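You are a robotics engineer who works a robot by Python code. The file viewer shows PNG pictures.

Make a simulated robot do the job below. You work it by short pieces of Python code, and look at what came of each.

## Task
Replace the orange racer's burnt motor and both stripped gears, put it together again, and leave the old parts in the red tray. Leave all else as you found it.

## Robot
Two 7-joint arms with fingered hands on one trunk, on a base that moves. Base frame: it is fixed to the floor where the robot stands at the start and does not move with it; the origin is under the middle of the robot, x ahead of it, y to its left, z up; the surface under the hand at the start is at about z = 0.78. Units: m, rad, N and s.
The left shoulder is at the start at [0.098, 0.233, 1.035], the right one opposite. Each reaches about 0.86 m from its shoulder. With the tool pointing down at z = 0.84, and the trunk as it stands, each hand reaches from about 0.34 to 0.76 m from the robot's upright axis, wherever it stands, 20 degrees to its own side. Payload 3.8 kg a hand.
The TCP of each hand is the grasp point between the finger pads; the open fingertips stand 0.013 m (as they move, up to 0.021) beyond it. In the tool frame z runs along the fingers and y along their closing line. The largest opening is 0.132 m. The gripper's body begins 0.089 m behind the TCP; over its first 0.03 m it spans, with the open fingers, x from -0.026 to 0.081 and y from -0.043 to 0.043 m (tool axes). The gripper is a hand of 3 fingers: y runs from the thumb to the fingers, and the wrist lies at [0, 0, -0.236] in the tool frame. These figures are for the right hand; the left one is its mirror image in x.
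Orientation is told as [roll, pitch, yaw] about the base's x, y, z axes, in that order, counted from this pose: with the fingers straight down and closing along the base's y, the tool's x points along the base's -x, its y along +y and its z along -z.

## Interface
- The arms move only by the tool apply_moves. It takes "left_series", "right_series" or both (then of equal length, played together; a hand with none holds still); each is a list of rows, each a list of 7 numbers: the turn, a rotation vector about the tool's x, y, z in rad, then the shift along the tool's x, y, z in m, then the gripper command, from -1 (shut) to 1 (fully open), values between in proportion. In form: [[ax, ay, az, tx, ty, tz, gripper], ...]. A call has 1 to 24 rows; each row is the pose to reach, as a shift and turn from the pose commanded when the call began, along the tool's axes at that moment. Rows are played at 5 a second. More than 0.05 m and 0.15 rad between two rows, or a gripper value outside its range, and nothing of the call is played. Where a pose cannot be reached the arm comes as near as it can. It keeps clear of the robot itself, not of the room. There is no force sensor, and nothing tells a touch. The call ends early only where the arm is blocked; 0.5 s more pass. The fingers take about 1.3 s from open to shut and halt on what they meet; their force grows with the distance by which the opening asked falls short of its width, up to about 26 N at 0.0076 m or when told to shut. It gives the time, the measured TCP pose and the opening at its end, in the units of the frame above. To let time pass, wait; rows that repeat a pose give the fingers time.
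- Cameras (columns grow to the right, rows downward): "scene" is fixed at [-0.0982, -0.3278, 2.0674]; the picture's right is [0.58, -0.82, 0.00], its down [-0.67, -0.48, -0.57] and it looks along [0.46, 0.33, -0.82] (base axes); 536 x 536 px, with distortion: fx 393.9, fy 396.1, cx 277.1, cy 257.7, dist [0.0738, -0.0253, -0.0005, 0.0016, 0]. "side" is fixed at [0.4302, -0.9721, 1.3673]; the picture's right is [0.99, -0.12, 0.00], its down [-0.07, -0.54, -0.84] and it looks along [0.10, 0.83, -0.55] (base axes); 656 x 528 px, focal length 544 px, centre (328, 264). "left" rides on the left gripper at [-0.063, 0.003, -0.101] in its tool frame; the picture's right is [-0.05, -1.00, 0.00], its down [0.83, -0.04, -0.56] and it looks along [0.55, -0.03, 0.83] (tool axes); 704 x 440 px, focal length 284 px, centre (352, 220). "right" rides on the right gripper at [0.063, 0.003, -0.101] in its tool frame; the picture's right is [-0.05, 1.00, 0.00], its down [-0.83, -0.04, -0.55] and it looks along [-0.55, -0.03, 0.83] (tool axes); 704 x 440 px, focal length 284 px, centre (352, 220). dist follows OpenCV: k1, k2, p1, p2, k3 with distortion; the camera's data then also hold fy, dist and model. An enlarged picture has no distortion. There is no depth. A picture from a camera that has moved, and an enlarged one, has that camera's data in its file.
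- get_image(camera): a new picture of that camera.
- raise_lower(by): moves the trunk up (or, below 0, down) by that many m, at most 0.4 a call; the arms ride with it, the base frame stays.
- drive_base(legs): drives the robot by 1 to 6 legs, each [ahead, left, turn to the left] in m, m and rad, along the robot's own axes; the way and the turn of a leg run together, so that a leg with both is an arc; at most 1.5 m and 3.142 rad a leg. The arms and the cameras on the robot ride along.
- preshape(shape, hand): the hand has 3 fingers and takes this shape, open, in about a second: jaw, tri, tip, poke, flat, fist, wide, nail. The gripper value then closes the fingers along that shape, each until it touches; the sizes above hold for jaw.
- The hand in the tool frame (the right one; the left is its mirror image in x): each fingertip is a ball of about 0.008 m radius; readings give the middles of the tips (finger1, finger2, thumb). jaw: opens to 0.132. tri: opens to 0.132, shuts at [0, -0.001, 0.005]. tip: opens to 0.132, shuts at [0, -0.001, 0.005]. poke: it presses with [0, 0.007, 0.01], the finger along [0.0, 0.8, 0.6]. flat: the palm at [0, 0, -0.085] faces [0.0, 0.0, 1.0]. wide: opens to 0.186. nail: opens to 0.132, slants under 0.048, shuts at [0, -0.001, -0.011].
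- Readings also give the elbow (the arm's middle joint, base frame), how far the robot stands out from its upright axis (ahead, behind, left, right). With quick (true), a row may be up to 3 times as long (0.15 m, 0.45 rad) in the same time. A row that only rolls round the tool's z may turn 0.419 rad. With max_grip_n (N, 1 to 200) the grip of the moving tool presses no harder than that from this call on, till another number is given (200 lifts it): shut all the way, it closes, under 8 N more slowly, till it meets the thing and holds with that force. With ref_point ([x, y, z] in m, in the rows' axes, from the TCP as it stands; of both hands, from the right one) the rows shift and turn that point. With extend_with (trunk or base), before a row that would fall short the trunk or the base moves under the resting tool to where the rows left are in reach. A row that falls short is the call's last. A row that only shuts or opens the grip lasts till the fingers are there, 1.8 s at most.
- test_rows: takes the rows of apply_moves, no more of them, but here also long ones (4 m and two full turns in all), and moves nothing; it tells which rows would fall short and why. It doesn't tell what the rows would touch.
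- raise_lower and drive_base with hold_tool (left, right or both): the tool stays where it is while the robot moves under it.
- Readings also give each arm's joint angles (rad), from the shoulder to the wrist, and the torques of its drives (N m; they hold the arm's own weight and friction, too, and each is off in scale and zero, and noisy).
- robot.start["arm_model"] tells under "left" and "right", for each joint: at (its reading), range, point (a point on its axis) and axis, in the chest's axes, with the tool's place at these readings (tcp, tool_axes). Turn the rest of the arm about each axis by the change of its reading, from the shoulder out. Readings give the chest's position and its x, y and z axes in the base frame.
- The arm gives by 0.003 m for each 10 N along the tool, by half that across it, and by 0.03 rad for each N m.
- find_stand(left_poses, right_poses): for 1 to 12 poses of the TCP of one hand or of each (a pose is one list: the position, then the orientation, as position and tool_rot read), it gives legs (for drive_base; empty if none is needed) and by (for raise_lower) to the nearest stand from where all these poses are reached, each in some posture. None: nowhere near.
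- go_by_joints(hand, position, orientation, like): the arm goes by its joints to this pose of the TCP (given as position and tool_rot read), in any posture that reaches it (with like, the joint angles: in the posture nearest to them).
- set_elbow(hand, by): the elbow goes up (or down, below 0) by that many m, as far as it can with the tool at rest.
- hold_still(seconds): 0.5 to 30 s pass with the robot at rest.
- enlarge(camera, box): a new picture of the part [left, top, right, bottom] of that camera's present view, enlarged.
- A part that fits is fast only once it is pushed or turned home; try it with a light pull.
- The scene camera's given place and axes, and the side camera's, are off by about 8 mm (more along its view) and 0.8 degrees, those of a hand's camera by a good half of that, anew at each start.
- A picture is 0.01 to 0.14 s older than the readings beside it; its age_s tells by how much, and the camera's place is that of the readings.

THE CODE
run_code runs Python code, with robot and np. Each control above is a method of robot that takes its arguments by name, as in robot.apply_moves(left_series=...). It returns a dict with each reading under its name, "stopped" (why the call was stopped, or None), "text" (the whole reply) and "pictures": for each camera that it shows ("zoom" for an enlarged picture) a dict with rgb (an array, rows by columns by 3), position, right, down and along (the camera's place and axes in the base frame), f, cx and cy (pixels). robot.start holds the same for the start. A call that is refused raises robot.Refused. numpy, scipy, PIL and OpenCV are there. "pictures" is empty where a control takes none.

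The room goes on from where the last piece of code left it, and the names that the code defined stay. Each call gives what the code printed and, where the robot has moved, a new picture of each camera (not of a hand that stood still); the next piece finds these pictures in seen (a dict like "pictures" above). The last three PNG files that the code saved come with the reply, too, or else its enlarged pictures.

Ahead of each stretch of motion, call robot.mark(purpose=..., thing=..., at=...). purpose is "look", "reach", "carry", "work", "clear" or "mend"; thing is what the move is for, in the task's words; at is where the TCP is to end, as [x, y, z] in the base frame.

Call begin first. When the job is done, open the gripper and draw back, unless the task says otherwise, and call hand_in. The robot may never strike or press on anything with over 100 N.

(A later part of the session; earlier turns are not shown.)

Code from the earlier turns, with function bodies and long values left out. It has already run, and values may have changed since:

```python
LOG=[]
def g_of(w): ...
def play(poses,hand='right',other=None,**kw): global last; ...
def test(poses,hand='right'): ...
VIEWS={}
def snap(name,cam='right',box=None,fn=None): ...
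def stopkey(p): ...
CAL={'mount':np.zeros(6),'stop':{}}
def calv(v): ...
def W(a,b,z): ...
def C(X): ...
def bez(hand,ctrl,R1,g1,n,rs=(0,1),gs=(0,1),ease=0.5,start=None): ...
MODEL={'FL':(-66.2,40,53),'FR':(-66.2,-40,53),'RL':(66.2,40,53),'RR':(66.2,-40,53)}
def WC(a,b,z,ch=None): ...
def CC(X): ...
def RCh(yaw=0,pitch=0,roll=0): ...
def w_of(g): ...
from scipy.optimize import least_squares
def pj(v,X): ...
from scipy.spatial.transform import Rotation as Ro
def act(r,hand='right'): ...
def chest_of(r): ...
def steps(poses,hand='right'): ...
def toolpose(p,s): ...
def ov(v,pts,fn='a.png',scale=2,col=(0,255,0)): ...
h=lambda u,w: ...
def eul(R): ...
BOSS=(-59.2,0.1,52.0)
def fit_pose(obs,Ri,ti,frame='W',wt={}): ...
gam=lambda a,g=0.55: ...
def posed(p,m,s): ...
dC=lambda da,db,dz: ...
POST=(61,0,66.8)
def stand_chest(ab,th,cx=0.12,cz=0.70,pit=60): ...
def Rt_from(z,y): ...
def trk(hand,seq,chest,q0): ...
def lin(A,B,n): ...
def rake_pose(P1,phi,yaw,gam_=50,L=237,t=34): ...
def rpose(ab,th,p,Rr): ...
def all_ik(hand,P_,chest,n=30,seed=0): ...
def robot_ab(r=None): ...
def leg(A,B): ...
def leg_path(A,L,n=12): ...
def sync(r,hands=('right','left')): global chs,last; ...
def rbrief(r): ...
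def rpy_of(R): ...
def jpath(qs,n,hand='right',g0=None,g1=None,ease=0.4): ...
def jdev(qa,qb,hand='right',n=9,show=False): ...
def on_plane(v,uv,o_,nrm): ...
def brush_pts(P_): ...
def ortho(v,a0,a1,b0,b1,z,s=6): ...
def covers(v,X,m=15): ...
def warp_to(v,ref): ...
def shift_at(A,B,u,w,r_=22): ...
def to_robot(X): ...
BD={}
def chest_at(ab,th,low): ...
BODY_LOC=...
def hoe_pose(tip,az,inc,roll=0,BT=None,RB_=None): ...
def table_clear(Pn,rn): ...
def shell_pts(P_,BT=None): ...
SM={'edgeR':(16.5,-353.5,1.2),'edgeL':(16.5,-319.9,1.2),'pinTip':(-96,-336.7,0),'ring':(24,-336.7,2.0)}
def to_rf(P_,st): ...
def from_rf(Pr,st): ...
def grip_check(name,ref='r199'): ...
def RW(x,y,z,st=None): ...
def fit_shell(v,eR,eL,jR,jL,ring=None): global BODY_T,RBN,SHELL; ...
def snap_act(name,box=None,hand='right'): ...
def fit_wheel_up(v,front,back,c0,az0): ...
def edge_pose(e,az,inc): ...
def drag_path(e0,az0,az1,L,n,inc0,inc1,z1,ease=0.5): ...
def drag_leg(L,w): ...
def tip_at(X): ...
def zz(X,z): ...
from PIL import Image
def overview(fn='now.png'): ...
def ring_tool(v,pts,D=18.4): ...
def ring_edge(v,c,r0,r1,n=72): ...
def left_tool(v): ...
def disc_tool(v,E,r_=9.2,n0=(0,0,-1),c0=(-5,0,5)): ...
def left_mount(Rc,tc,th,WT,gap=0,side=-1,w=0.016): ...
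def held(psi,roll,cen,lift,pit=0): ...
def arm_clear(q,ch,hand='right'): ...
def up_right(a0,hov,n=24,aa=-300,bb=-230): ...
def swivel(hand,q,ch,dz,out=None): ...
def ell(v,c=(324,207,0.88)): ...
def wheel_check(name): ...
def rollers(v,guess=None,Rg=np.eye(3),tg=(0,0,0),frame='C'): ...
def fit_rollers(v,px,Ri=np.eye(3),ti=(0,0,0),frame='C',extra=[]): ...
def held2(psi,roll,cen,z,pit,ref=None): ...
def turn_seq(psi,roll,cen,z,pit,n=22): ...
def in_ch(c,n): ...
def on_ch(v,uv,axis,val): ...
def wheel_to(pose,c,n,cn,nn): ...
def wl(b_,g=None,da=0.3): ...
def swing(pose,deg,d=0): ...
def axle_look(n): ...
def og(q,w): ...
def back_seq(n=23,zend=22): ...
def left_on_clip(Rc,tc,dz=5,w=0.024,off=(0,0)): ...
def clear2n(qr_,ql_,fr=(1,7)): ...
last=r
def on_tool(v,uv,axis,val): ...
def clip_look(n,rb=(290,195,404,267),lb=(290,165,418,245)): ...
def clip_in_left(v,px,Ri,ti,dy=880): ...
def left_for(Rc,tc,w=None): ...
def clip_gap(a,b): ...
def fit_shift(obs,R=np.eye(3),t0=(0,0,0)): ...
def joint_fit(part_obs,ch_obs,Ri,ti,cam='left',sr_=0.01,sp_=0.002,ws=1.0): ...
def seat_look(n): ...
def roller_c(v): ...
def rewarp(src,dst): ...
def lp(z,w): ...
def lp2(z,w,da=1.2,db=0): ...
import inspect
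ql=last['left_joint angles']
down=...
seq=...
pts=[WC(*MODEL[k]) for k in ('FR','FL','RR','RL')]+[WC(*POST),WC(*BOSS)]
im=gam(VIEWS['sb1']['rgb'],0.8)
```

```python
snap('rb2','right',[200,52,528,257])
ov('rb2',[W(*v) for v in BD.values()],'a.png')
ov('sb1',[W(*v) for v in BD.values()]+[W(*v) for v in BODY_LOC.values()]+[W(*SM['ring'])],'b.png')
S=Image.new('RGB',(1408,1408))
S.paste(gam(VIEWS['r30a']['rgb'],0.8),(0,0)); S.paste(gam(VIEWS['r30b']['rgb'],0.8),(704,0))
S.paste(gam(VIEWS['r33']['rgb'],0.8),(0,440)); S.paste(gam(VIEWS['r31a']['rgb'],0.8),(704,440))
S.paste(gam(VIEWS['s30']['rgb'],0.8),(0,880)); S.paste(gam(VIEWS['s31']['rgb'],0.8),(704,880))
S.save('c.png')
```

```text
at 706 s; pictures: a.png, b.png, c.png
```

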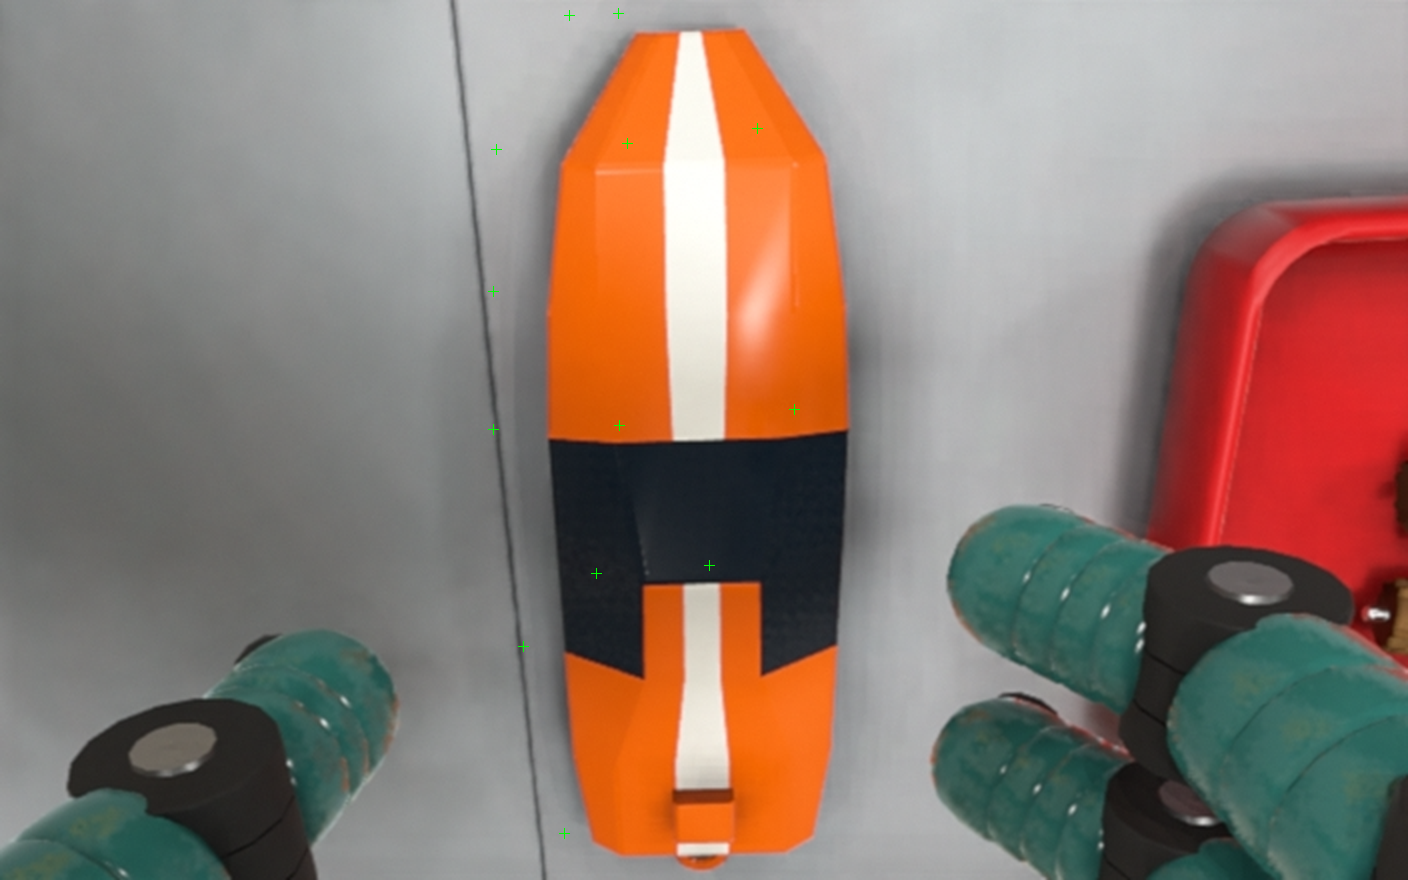

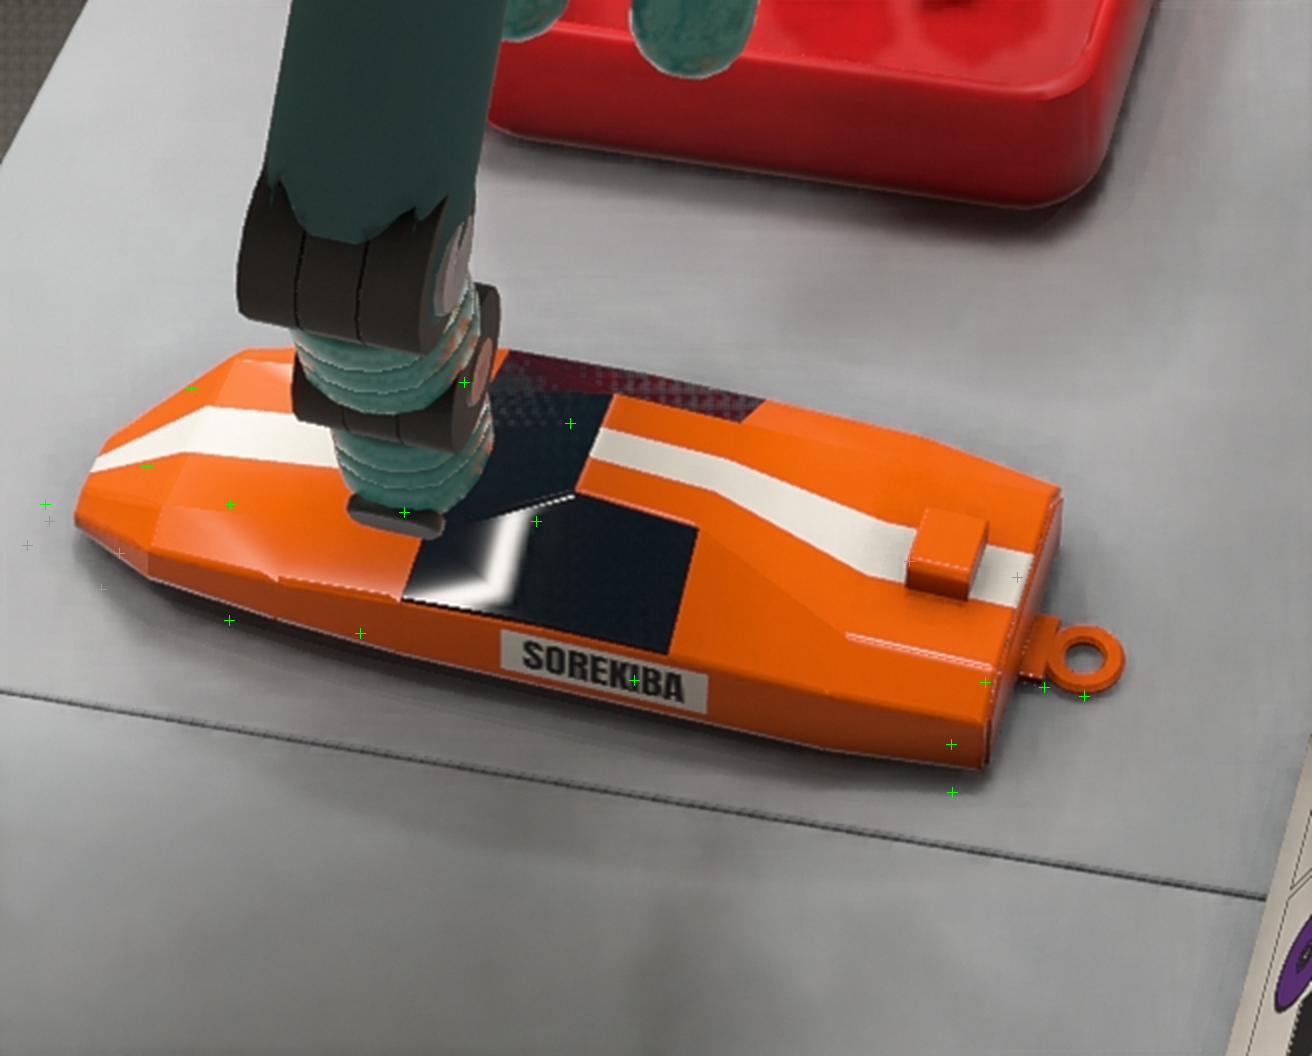

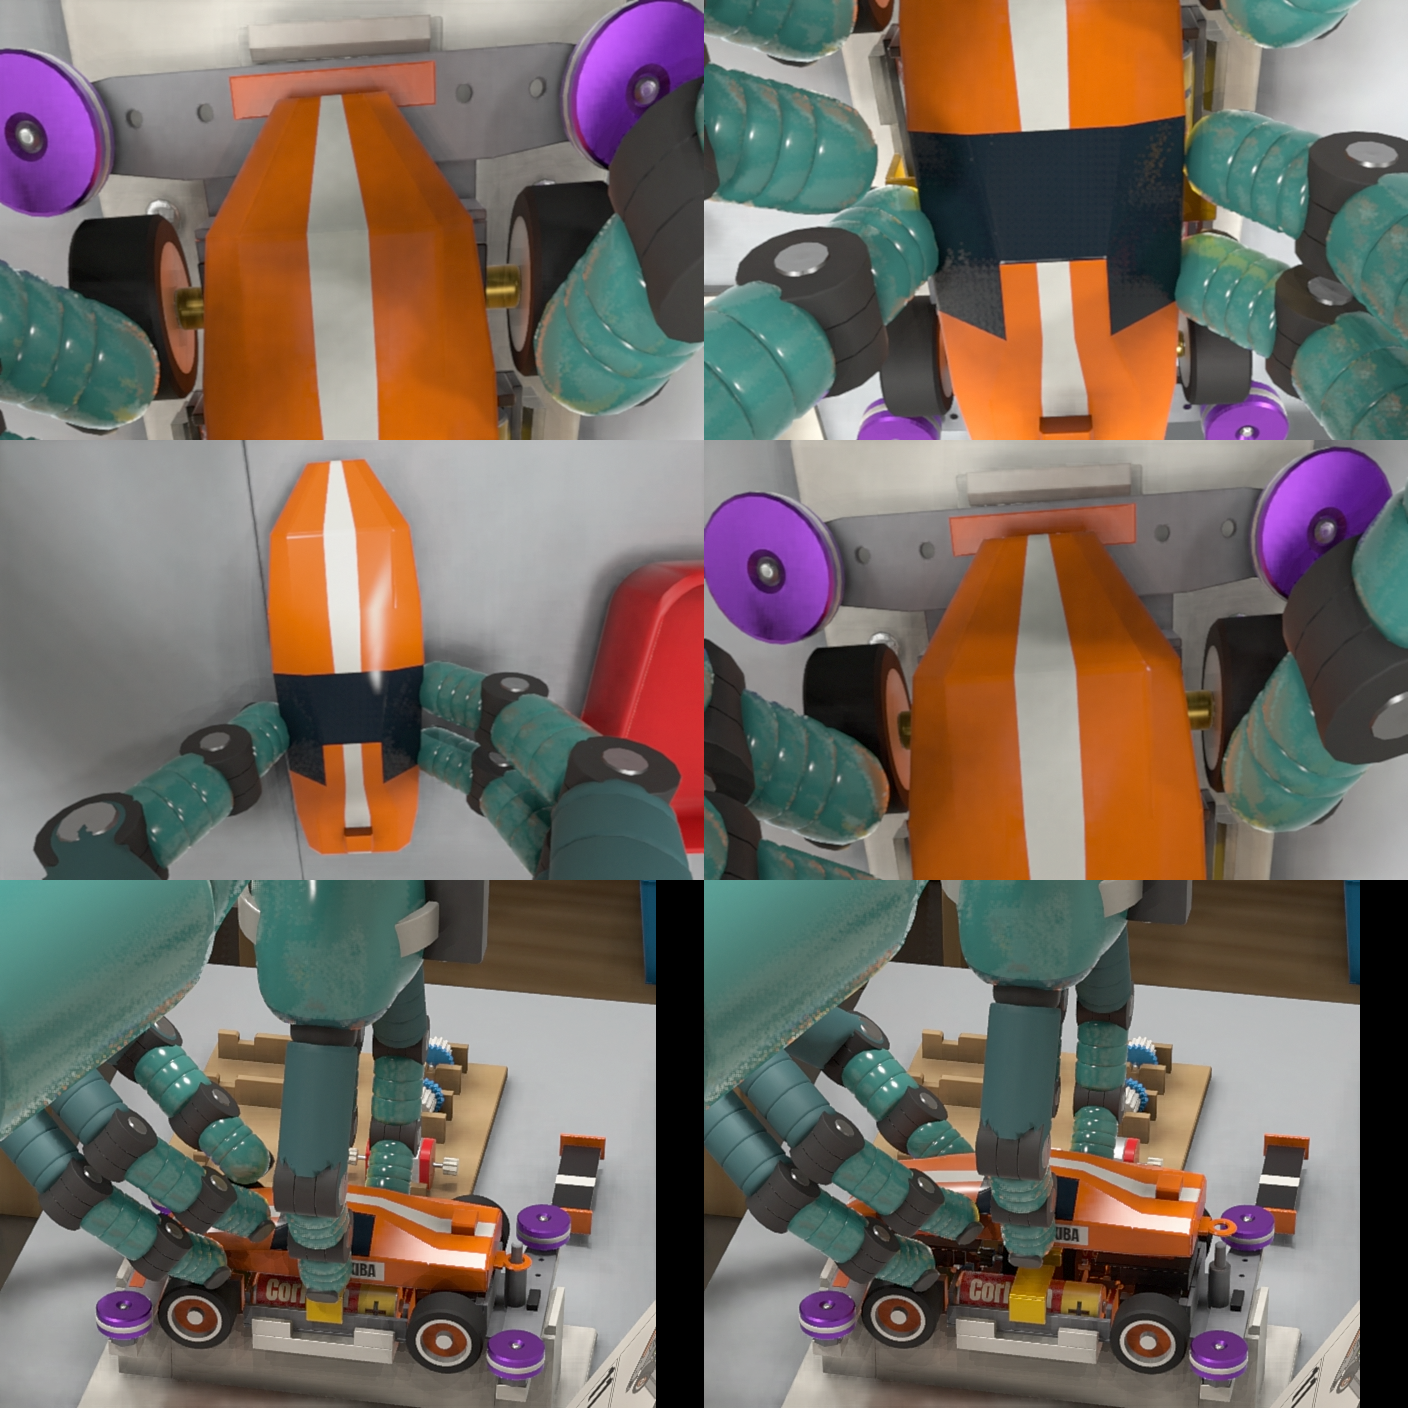

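```python
c0=np.array([-35,-336.7,16.8])
def BP(k): return np.array(BD[k])-c0
obs=[('rb2',BP('noseR top'),*h(637,33)),('rb2',BP('nose stripe'),*h(691,32)),('rb2',BP('winFR'),*h(549,439)),('rb2',BP('winFL'),*h(847,430)),('rb2',BP('roofFR'),*h(644,585)),('rb2',BP('roofFL'),*h(759,583)),('rb2',BP('winRR'),*h(567,654)),('rb2',BP('stripe win R'),*h(673,441)),
('sb1',BP('winFR'),*h(402,599)),('sb1',BP('winRR'),*h(668,653)),('sb1',BP('roofFR'),*h(577,491)),('sb1',BP('roofFL'),*h(612,396)),('sb1',BP('rearR top'),*h(982,722))]
Rb_,tb_=fit_pose(obs,np.eye(3),c0,'W')
print('right only'); fit_pose(obs[:8],np.eye(3),c0,'W')
ov('r33',[W(*v) for v in BD.values()],'a.png')
gam(VIEWS['r30a']['rgb'],0.8).resize((1408,880),Image.LANCZOS).save('b.png')
gam(VIEWS['r30b']['rgb'],0.8).resize((1408,880),Image.LANCZOS).save('c.png')
```

```text
t [ -32.21 -329.83   15.4 ] zyx [-1.3  0.9  1.5] res [ 2.  1. -1.  1. -0.  1. -0. -0.  1.  0. -1. -1.  1. -1.  0. -0. -1. -0.  1. -0. -1.  0. -0. -1.  0.  1.]
right only
t [ -32.46 -329.86   16.37] zyx [-1.4  0.7  1.4] res [ 2. -0. -1.  0. -1.  1.  0. -0.  1.  1. -1. -1.  0.  0.  0. -0.]
at 706 s; pictures: a.png, b.png, c.png
```

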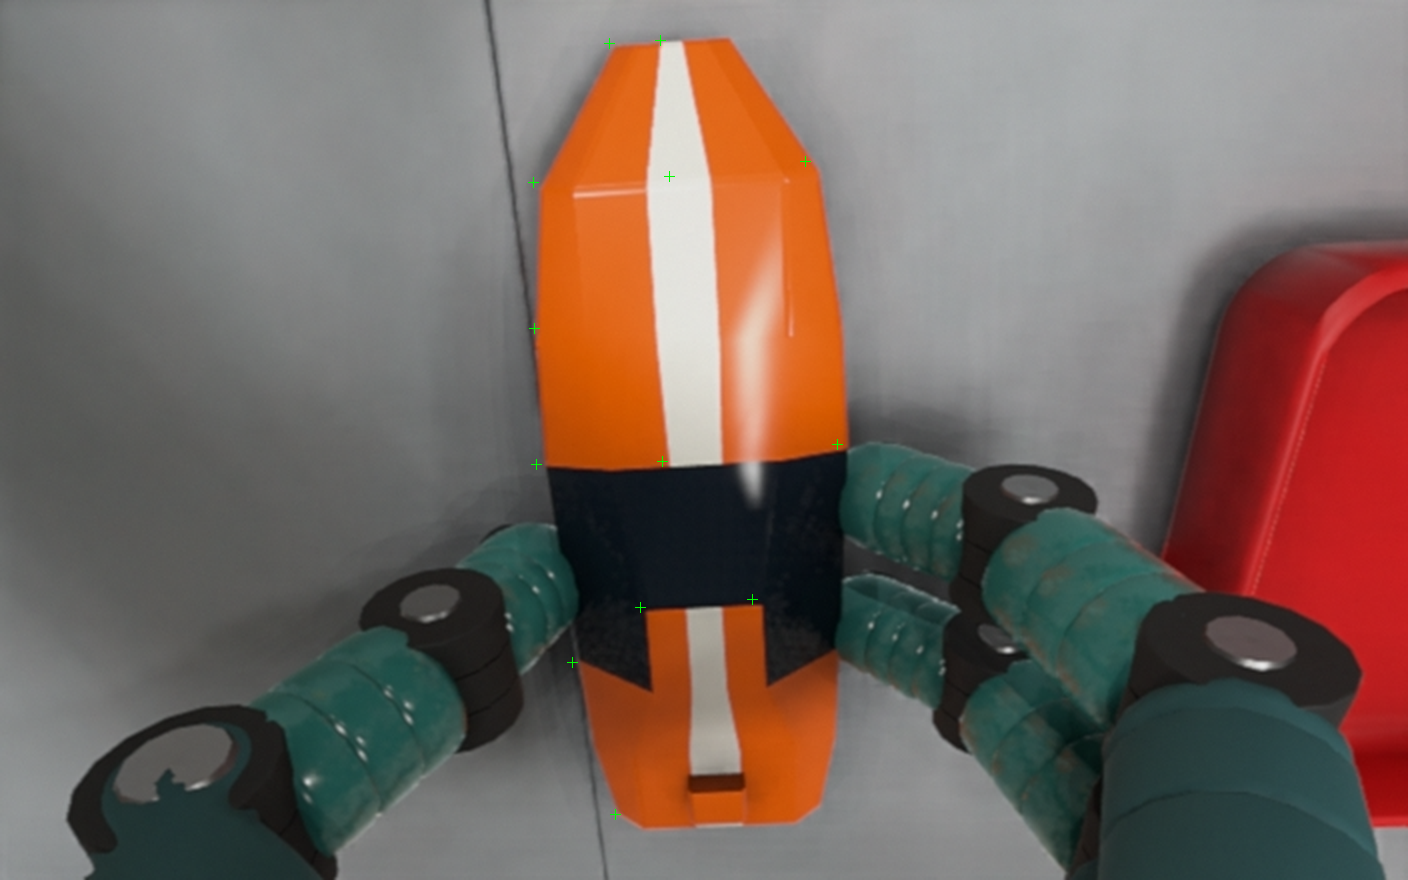

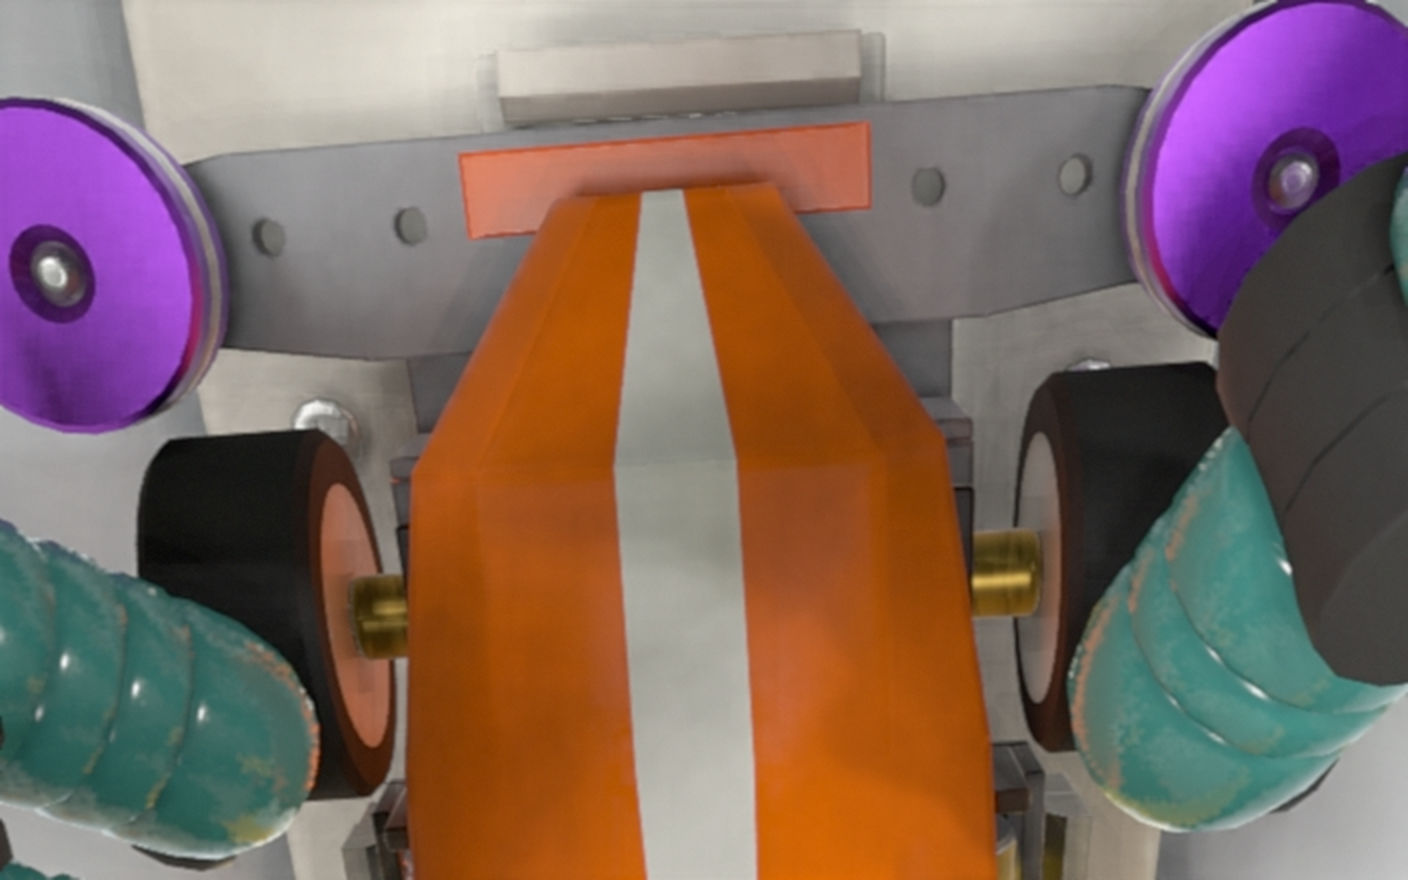

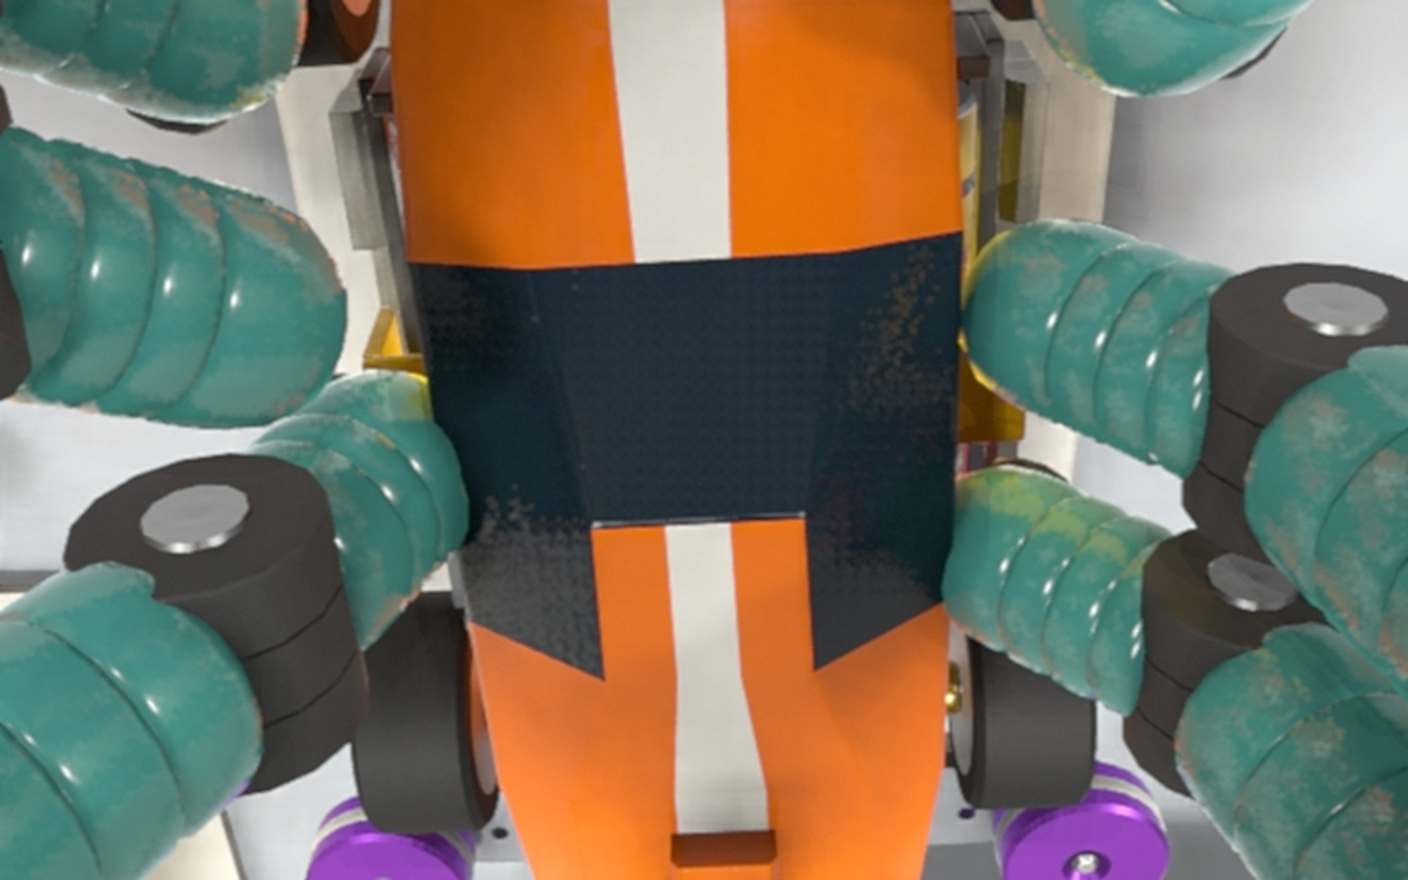

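```python
for n,v in zip('abc',['s29','s30','s31']):
    gam(VIEWS[v]['rgb'],0.8).crop((100,230,600,500)).resize((1500,810),Image.LANCZOS).save(n+'.png')
print([k for k in VIEWS if VIEWS[k].get('cam')=='side' and 'f' in VIEWS[k]][:60])
```

```text
['side0', 's2a', 's2t', 's3t', 's4t', 's5t', 's5a', 's6a', 's7a', 's7b', 's9a', 's10a', 's11a', 's12a', 's12b', 's15', 's17', 's18', 's19', 's21', 's22', 's22z', 's23z', 's24z', 's25z', 's26z', 's27z', 's29', 's30', 's31', 's32', 's32b', 's34', 's35', 's36', 's37', 's37b', 's38', 's39', 's40', 's41', 's42', 's43', 's43z', 's44', 's44z', 's45', 's46', 's47', 's48', 's49', 's50', 's51', 's53', 's54', 's55', 's56', 's57', 's58', 's58b']
at 706 s; pictures: a.png, b.png, c.png
```

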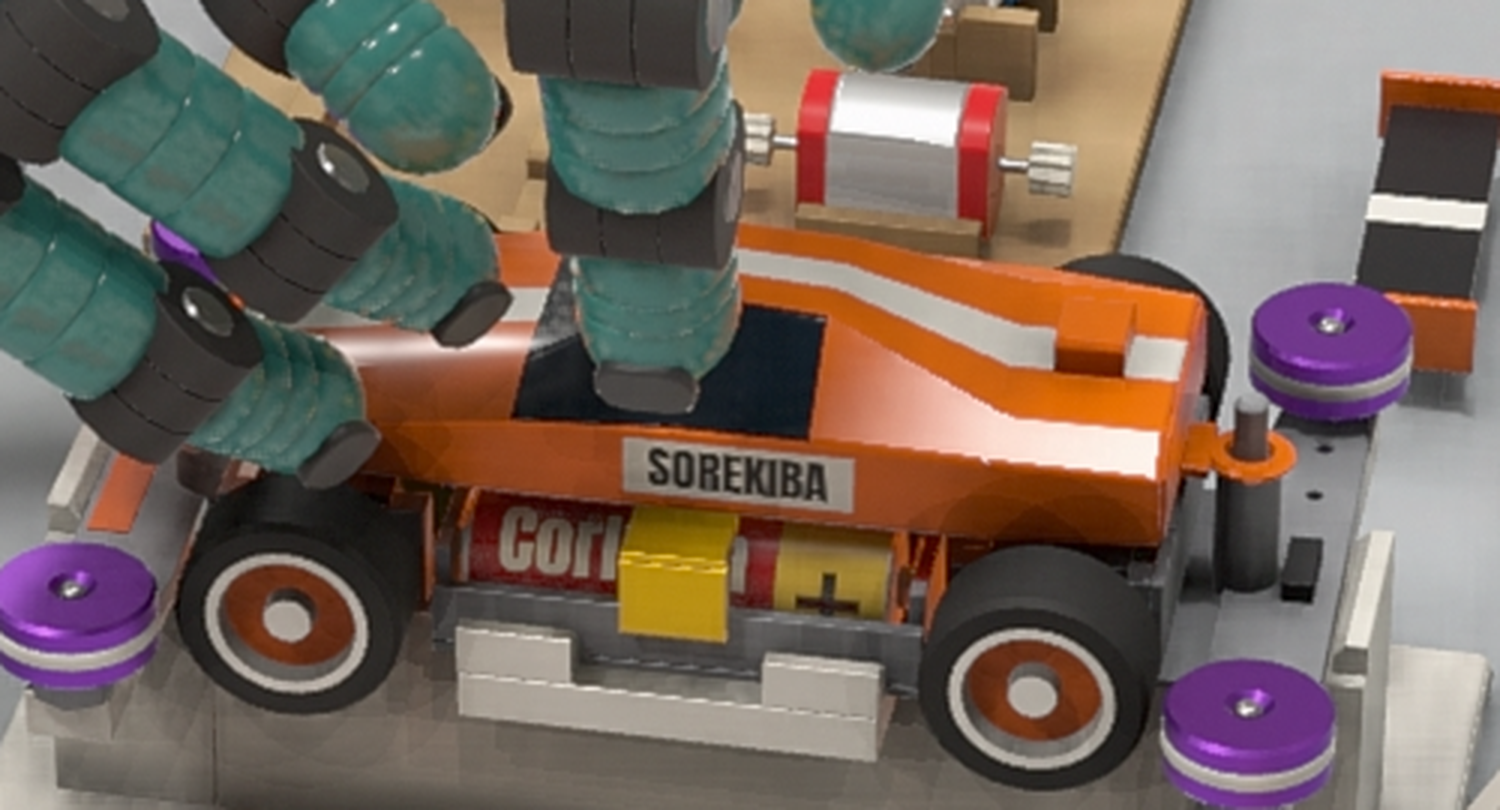

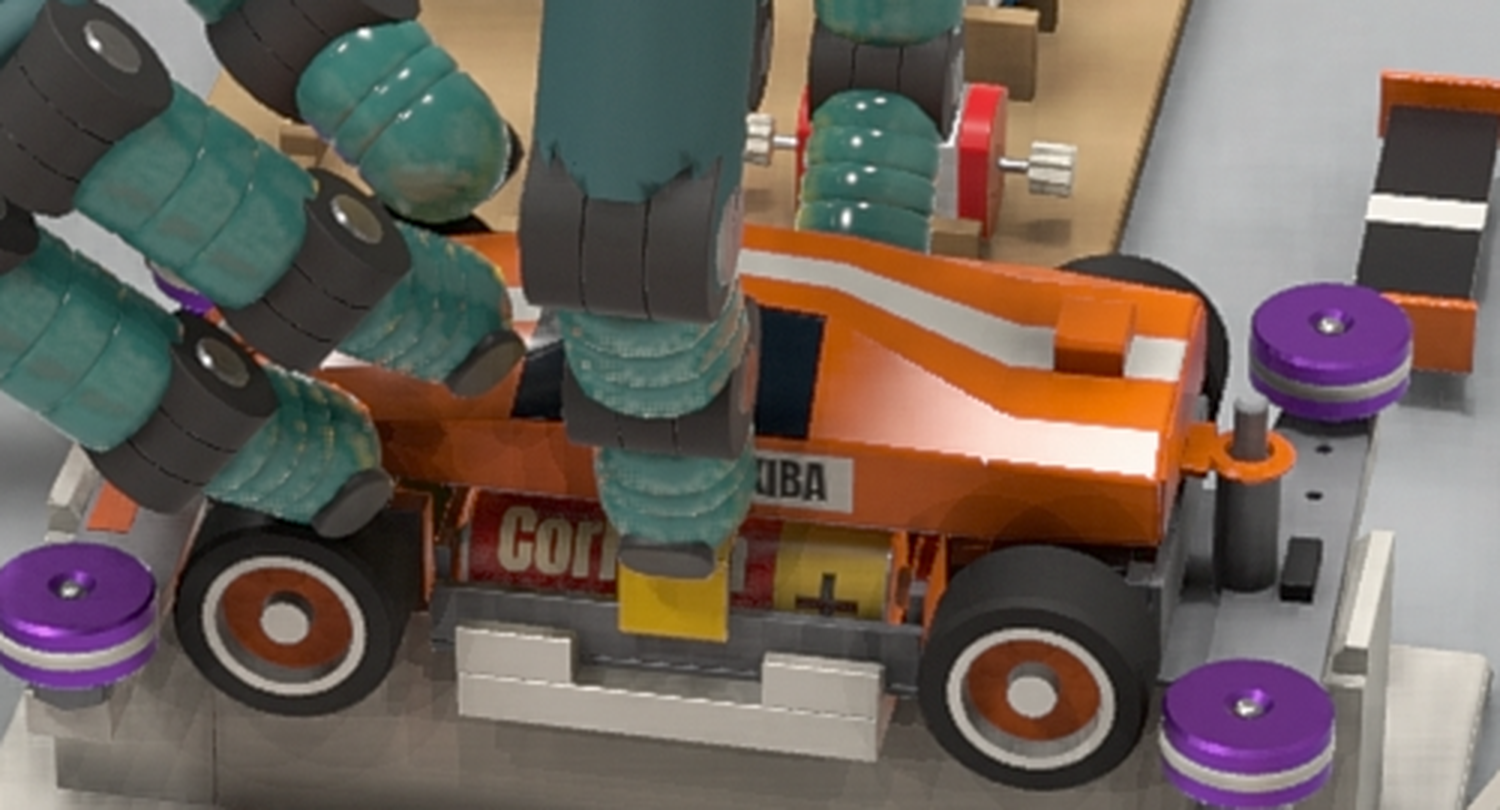

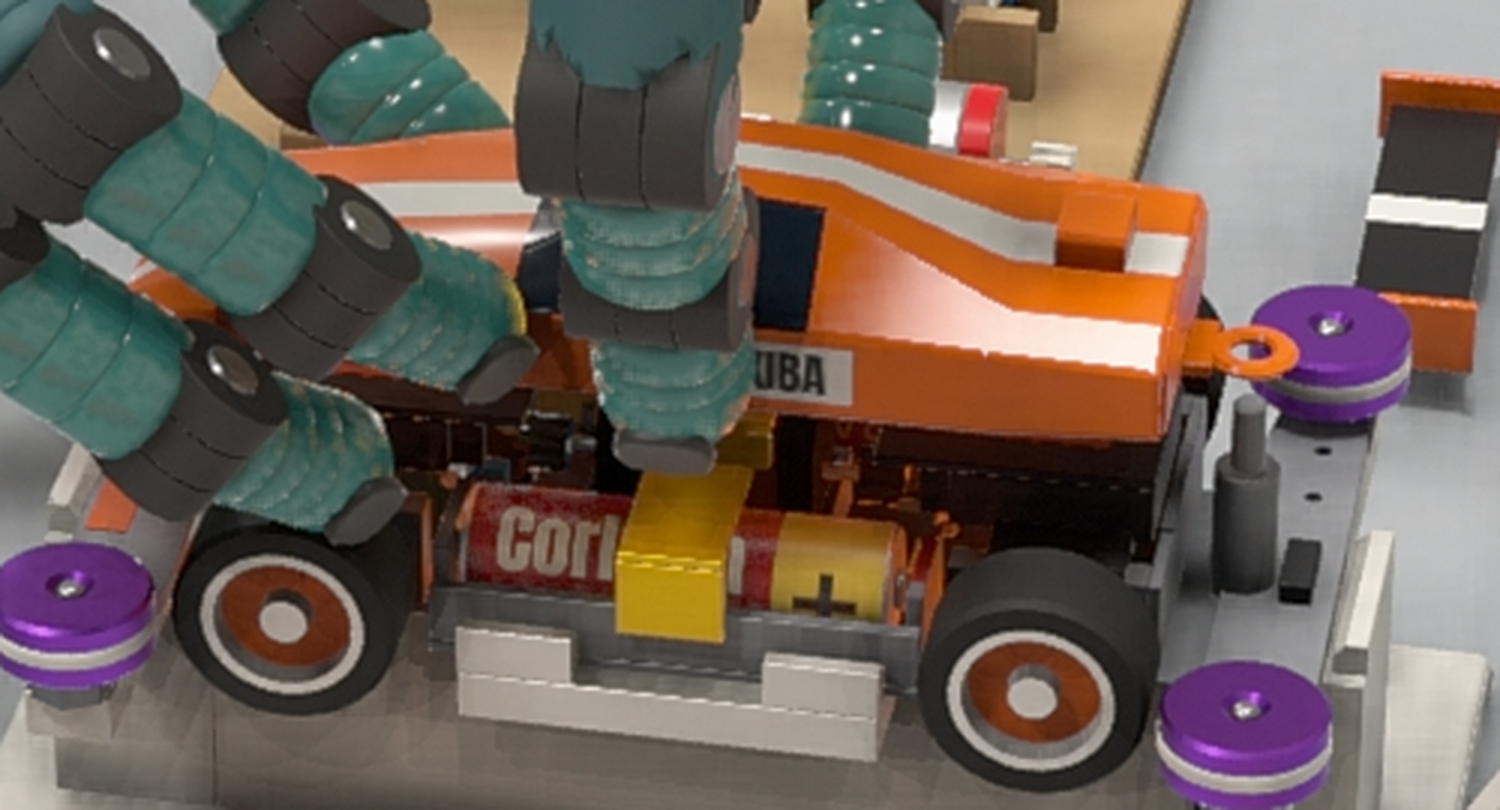

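```python
c3=lambda u,w:((u+0.5)/3-0.5+100,(w+0.5)/3-0.5+230)
BO={ 'nose':[('r30a',-1,557,199),('r30a',1,773,184),('rb2',-1,637,33),('rb2',1,743,29),('r33',-1,613,47),('r33',1,730,38)],
'noseS':[('r30a',-1,642,193),('r30a',1,682,190),('rb2',-1,680,32),('rb2',1,702,31),('r33',-1,661,42),('r33',1,682,41)],
'j1S':[('r30a',-1,614,465),('r30a',1,737,459),('rb2',-1,665,163),('rb2',1,723,161),('r33',-1,647,185),('r33',1,711,181),('sb1',-1,188,452),('sb1',1,205,406)],
'winF':[('r30b',-1,410,263),('r30b',1,962,233),('rb2',-1,549,439),('rb2',1,847,430),('r33',-1,546,467),('r33',1,848,451),('sb1',-1,402,599),('s29',-1,513,417)],
'winS':[('r30b',-1,635,263),('r30b',1,731,258),('rb2',-1,673,441),('rb2',1,724,440),('r33',-1,668,466),('r33',1,722,463)],
'roofF':[('r30b',-1,593,528),('r30b',1,805,517),('rb2',-1,644,585),('rb2',1,759,583),('r33',-1,646,610),('r33',1,763,604),('sb1',-1,577,491),('sb1',1,612,396)],
'roofR':[('r30b',-1,604,681),('r30b',1,816,670),('rb2',-1,643,680),('rb2',1,762,677),('r33',-1,652,692),('r33',1,768,686),('sb1',-1,697,526),('sb1',1,741,422),('s29',-1,826,317)],
'winR':[('r30b',-1,470,621),('r30b',1,945,602),('rb2',-1,567,654),('rb2',1,836,645),('r33',-1,580,665),('r33',1,836,652),('sb1',-1,668,653),('s29',-1,808,439)],
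'ring':[('sb1',0,1085,655),('s29',0,1253,452)],
'rearT':[('sb1',-1,982,722),('s29',-1,1159,480)],
'rearB':[('sb1',-1,983,769),('s29',-1,1157,545)],
'stubF':[('r30b',-1,672,834),('r30b',1,775,830),('rb2',-1,673,790),('rb2',1,733,789),('r33',-1,688,775),('r33',1,744,772),('sb1',-1,908,587),('s29',-1,1056,371)]}
init={'nose':(-68,7,53),'noseS':(-68,1.3,53.5),'j1S':(-55,3.6,64),'winF':(-20,21,68),'winS':(-20,3.5,70),'roofF':(-2,8,79),'roofR':(13,8,79),'winR':(13,21,70),'ring':(61,0,60),'rearT':(52,17,69),'rearB':(52,17,60),'stubF':(39,4,72)}
keys=list(BO)
def bund(x):
    P={k:x[3*i:3*i+3] for i,k in enumerate(keys)}; n=3*len(keys); out=[]
    poses={'rb2':x[n:n+6],'sb1':x[n:n+6],'r33':x[n+6:n+12]}
    for k in keys:
        for v,s,u,w in BO[k]:
            X=P[k]*[1,s,1]
            if v in poses:
                q=poses[v]; X=Ro.from_rotvec(q[:3]).as_matrix()@(X-[0,0,69.2])+q[3:]
            uv=c3(u,w) if v=='s29' else h(u,w)
            out+=list(pj(v,WC(*X))[0]-uv)
    out+=[(P['ring'][1])*10,(P['rearT'][1]-17)*0.5,(P['rearB'][1]-17)*0.5]
    return np.array(out)
x0=np.r_[np.concatenate([init[k] for k in keys]),0,0.09,0,-32,-330,16,0,0.09,0,-35,-335,17].astype(float)
sol=least_squares(bund,x0,x_scale=[1]*(3*len(keys))+([.02]*3+[1]*3)*2)
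BM={k:sol.x[3*i:3*i+3].copy() for i,k in enumerate(keys)}
for k in keys: print(k,np.round(BM[k],1))
n=3*len(keys)
for q in (sol.x[n:n+6],sol.x[n+6:]): print(np.round(q[3:],2),np.round(Ro.from_rotvec(q[:3]).as_euler('ZYX',degrees=True),2))
print(np.round(sol.fun,0),sol.fun.std())
QB=sol.x[n:n+6].copy()
print(LOG[30][0],CC(LOG[30][1][0]),eul(LOG[30][1][1]),LOG[30][2]['right_position'],LOG[30][2]['right_grip_width'],LOG[30][2]['right_joint angles'])
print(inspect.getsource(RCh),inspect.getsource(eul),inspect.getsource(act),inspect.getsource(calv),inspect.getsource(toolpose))
```

```text
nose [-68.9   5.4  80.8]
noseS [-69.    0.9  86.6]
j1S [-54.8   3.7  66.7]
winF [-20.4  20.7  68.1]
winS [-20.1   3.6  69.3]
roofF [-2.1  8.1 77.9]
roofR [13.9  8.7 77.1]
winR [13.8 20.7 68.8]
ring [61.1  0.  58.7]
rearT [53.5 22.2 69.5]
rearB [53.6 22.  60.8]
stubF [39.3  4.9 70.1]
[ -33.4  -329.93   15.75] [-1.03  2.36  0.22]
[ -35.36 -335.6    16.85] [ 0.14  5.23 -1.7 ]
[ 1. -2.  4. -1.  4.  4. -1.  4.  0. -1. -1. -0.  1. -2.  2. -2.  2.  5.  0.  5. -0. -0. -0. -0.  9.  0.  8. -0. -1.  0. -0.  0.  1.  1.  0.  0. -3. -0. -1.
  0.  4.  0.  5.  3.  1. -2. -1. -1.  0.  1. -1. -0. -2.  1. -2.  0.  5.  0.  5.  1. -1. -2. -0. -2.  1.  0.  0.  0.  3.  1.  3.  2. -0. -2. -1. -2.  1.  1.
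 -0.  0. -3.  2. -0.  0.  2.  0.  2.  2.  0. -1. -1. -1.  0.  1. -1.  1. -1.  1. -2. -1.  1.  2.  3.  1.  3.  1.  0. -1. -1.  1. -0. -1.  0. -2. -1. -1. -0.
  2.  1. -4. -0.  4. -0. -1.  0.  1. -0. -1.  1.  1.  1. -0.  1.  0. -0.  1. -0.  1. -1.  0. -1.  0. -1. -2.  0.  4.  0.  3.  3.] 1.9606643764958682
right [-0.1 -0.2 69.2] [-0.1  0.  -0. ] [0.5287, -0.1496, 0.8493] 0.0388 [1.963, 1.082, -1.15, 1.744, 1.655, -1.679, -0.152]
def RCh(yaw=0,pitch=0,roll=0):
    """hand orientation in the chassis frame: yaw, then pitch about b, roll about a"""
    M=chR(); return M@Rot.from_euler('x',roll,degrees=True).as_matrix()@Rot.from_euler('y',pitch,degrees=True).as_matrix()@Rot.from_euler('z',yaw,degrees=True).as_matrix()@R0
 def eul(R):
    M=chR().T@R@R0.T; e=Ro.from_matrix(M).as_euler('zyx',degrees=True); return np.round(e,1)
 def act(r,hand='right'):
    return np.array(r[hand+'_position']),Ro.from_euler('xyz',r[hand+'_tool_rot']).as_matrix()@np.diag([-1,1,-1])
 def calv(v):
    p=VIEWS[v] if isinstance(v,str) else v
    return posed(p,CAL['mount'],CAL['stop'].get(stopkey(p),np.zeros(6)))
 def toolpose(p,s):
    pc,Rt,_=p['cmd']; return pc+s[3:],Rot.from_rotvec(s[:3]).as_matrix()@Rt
at 706 s; pictures: none, as the robot has not moved
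```

```python
BO['nose'].append(('sb1',-1,77,513)); BO['noseS']+= [('sb1',-1,90,472),('sb1',1,96,459)]
sol=least_squares(bund,x0,x_scale=[1]*(3*len(keys))+([.02]*3+[1]*3)*2)
BM={k:sol.x[3*i:3*i+3].copy() for i,k in enumerate(keys)}
for k in keys: print(k,np.round(BM[k],1))
for q in (sol.x[n:n+6],sol.x[n+6:]): print(np.round(q[3:],2),np.round(Ro.from_rotvec(q[:3]).as_euler('ZYX',degrees=True),2))
i=0
for k in keys:
    print(k,[(v,s,tuple(np.round(sol.fun[i+2*j:i+2*j+2]).astype(int).tolist())) for j,(v,s,u,w) in enumerate(BO[k])]); i+=2*len(BO[k])
print(sol.fun.std())
print([ (v,stopkey(VIEWS[v]) in CAL['stop']) for v in ('r30a','r30b','r33','rb2')])
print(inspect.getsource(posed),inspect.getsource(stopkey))
obs=[('r30a',BP('noseR top'),*h(557,199)),('r30a',BP('nose stripe'),*h(662,191)),('r30b',BP('winFR'),*h(410,263)),('r30b',BP('winFL'),*h(962,233)),('r30b',BP('roofFR'),*h(593,528)),('r30b',BP('roofFL'),*h(805,517)),('r30b',BP('winRR'),*h(470,621)),('r30b',BP('stripe win R'),*h(635,263)),
('s29',BP('winFR'),*c3(513,417)),('s29',BP('winRR'),*c3(808,439)),('s29',BP('rearR top'),*c3(1159,480))]
Rs_,ts_=fit_pose(obs,np.eye(3),(0,0,69),'C')
```

```text
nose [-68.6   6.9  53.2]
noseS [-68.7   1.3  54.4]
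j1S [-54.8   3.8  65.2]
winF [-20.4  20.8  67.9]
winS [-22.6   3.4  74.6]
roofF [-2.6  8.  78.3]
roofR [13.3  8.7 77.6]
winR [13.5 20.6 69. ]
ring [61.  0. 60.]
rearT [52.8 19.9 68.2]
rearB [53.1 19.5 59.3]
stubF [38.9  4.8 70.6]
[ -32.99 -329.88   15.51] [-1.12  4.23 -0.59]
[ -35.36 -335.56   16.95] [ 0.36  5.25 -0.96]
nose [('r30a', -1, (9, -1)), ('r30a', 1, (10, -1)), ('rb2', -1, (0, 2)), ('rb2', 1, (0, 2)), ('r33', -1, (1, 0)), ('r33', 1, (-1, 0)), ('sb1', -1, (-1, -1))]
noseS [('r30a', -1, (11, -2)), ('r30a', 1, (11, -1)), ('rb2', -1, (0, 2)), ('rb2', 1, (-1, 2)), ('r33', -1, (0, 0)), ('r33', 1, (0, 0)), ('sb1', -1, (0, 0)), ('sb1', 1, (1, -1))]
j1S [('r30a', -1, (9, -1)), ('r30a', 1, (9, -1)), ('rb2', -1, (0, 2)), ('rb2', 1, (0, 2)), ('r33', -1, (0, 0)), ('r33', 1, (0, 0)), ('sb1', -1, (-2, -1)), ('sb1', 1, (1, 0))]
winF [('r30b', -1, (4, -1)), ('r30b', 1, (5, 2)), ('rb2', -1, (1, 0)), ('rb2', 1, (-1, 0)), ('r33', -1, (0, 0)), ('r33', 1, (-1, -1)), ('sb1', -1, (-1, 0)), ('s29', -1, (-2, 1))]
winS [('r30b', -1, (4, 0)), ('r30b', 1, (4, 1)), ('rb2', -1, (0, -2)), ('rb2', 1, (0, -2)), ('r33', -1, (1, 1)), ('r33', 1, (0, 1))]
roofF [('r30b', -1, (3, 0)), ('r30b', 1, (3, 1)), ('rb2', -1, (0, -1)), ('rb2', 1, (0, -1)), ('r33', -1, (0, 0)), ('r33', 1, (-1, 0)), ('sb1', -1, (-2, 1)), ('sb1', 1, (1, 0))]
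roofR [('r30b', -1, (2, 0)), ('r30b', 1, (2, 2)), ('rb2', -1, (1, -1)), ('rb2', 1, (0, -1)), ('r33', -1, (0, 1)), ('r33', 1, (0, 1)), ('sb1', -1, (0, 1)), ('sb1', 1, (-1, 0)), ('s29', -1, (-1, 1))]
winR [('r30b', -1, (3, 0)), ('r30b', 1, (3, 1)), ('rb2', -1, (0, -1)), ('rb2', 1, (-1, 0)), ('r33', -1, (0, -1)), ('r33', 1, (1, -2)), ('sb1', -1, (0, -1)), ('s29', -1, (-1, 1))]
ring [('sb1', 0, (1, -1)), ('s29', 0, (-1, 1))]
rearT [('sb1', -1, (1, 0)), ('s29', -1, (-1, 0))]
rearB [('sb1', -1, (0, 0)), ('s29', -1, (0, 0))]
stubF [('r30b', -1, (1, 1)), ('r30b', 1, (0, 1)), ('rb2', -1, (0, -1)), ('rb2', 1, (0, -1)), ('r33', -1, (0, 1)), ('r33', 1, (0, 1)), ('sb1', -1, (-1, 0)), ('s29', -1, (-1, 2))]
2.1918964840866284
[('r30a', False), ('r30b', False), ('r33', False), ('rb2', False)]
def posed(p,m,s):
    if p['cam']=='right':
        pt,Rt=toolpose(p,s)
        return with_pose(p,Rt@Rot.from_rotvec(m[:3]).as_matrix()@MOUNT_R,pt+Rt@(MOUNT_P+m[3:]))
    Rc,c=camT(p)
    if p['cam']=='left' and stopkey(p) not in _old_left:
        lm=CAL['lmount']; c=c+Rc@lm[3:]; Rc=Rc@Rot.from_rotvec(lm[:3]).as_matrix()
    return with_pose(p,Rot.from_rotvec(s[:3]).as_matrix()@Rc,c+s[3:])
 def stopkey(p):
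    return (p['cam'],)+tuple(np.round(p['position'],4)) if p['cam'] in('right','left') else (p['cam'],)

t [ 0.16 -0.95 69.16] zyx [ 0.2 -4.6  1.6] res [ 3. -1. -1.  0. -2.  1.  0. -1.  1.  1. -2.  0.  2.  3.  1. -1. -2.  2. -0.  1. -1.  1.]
at 706 s; pictures: none, as the robot has not moved
```

```python
RO30=[('r30a',MODEL['FR'],55,272),('r30a',MODEL['FL'],1293,178),('r30b',MODEL['RL'],1086,862)]
def bund2(x):
    P={k:x[3*i:3*i+3] for i,k in enumerate(keys)}; n=3*len(keys); out=[]
    poses={'rb2':x[n:n+6],'sb1':x[n:n+6],'r33':x[n+6:n+12]}; cm=x[n+12:n+18]; c2=x[n+18:n+21]
    def pr(v,X):
        if v[:3]=='r30': X=Ro.from_rotvec(cm[:3]).as_matrix()@(X-[0,0,69.2])+[0,0,69.2]+cm[3:]
        if v=='rb2': X=X+c2
        return pj(v,WC(*X))[0]
    for k in keys:
        for v,s,u,w in BO[k]:
            X=P[k]*[1,s,1]
            if v in poses:
                q=poses[v]; X=Ro.from_rotvec(q[:3]).as_matrix()@(X-[0,0,69.2])+q[3:]
            out+=list(pr(v,X)-(c3(u,w) if v=='s29' else h(u,w)))
    for v,X,u,w in RO30: out+=list(pr(v,np.array(X,float))-h(u,w))
    out+=[(P['ring'][1])*10,(P['rearT'][1]-17)*0.5,(P['rearB'][1]-17)*0.5]+list(cm[:3]/0.01)+list(cm[3:]/1.0)+list(c2/0.7)
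    return np.array(out)
s2=least_squares(bund2,np.r_[sol.x,np.zeros(9)],x_scale=[1]*(3*len(keys))+([.02]*3+[1]*3)*3+[1]*3)
BM={k:s2.x[3*i:3*i+3].copy() for i,k in enumerate(keys)}
for k in keys: print(k,np.round(BM[k],1))
for q in (s2.x[n:n+6],s2.x[n+6:n+12],s2.x[n+12:n+18]): print(np.round(q[3:],2),np.round(Ro.from_rotvec(q[:3]).as_euler('ZYX',degrees=True),2))
print(s2.x[n+18:],s2.fun.std(),np.abs(s2.fun).max())
QB=s2.x[n:n+6].copy(); QC2=s2.x[n+18:].copy()
```

```text
nose [-68.    6.9  53.1]
noseS [-68.1   1.3  54.4]
j1S [-54.2   3.8  65.4]
winF [-19.8  20.9  68.4]
winS [-19.7   3.6  70.3]
roofF [-2.1  8.  79.1]
roofR [13.8  8.7 78.4]
winR [14.  20.7 69.7]
ring [61.2 -0.  60.5]
rearT [52.8 18.7 67.5]
rearB [53.1 18.4 58.6]
stubF [39.3  4.9 71.5]
[ -33.26 -330.29   15.47] [-1.13  4.47 -0.42]
[ -35.93 -335.59   16.26] [ 0.35  5.39 -0.97]
[-0.46 -0.52 -1.03] [ 0.64  0.05 -0.17]
[-0.643  0.432  0.486] 0.553485736244809 1.6506683709830554
at 706 s; pictures: none, as the robot has not moved
```

```python
RBG=RCh(-1.1,4.6,-0.3)
BG=(WC(-33.6,-329.8,16.8),RBG,g_of(0.055))
rs_=bez('right',[WC(-35,-330,55),WC(-33.6,-329.8,35),BG[0]],RBG,g_of(0.055),10,rs=(0,0.5),gs=(0,0.5))
LPARK=(WC(-140,195,115),RCh(122,0,0),g_of(0.11))
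ls_=bez('left',[WC(-5,10,125),WC(-70,100,135),LPARK[0]],LPARK[1],LPARK[2],10,rs=(0.15,1),gs=(0.2,1))
chs=chest_of(last)
print(steps(rs_,'right'),steps(ls_,'left'))
print(trk('left',ls_,chs,last['left_joint angles'])); print(trk('right',rs_,chs,last['right_joint angles']))
test(ls_,'left')
for p in rs_: print(CC(p[0]),end=' ')
```

```text
(np.float64(0.007330002695956159), np.float64(0.004235247383713522)) (np.float64(0.03068365634715672), np.float64(0.06594568964952152))
(array([ 2.26 ,  1.032, -1.366,  1.947, -1.286,  1.56 ,  1.67 ]), 0.39, 0.0, array([-525.,  236.,  258.]), array([-298.,  449.,  346.]), array([-141.,  195.,  351.]))
(array([ 1.521,  1.984, -1.209,  1.983,  1.84 , -1.317, -0.861]), 0.52, 0.0, array([-386., -213.,  244.]), array([-249., -491.,  340.]), array([ -14., -328.,  252.]))
every row is in reach
left fingertips at the last pose, as now bent (base frame): [[0.43, 0.082, 0.905], [0.436, 0.059, 0.905], [0.478, 0.083, 0.907]]
[ -39.6 -333.8   71.4] [ -38.5 -332.8   66.4] [ -37.2 -331.9   60.4] [ -36.1 -331.1   53.5] [ -35.1 -330.5   46.3] [ -34.4 -330.1   39. ] [ -34.  -329.9   32. ] [ -33.7 -329.8   25.8] [ -33.6 -329.8   20.6] [ -33.6 -329.8   16.8]
at 706 s; pictures: scene, side
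```

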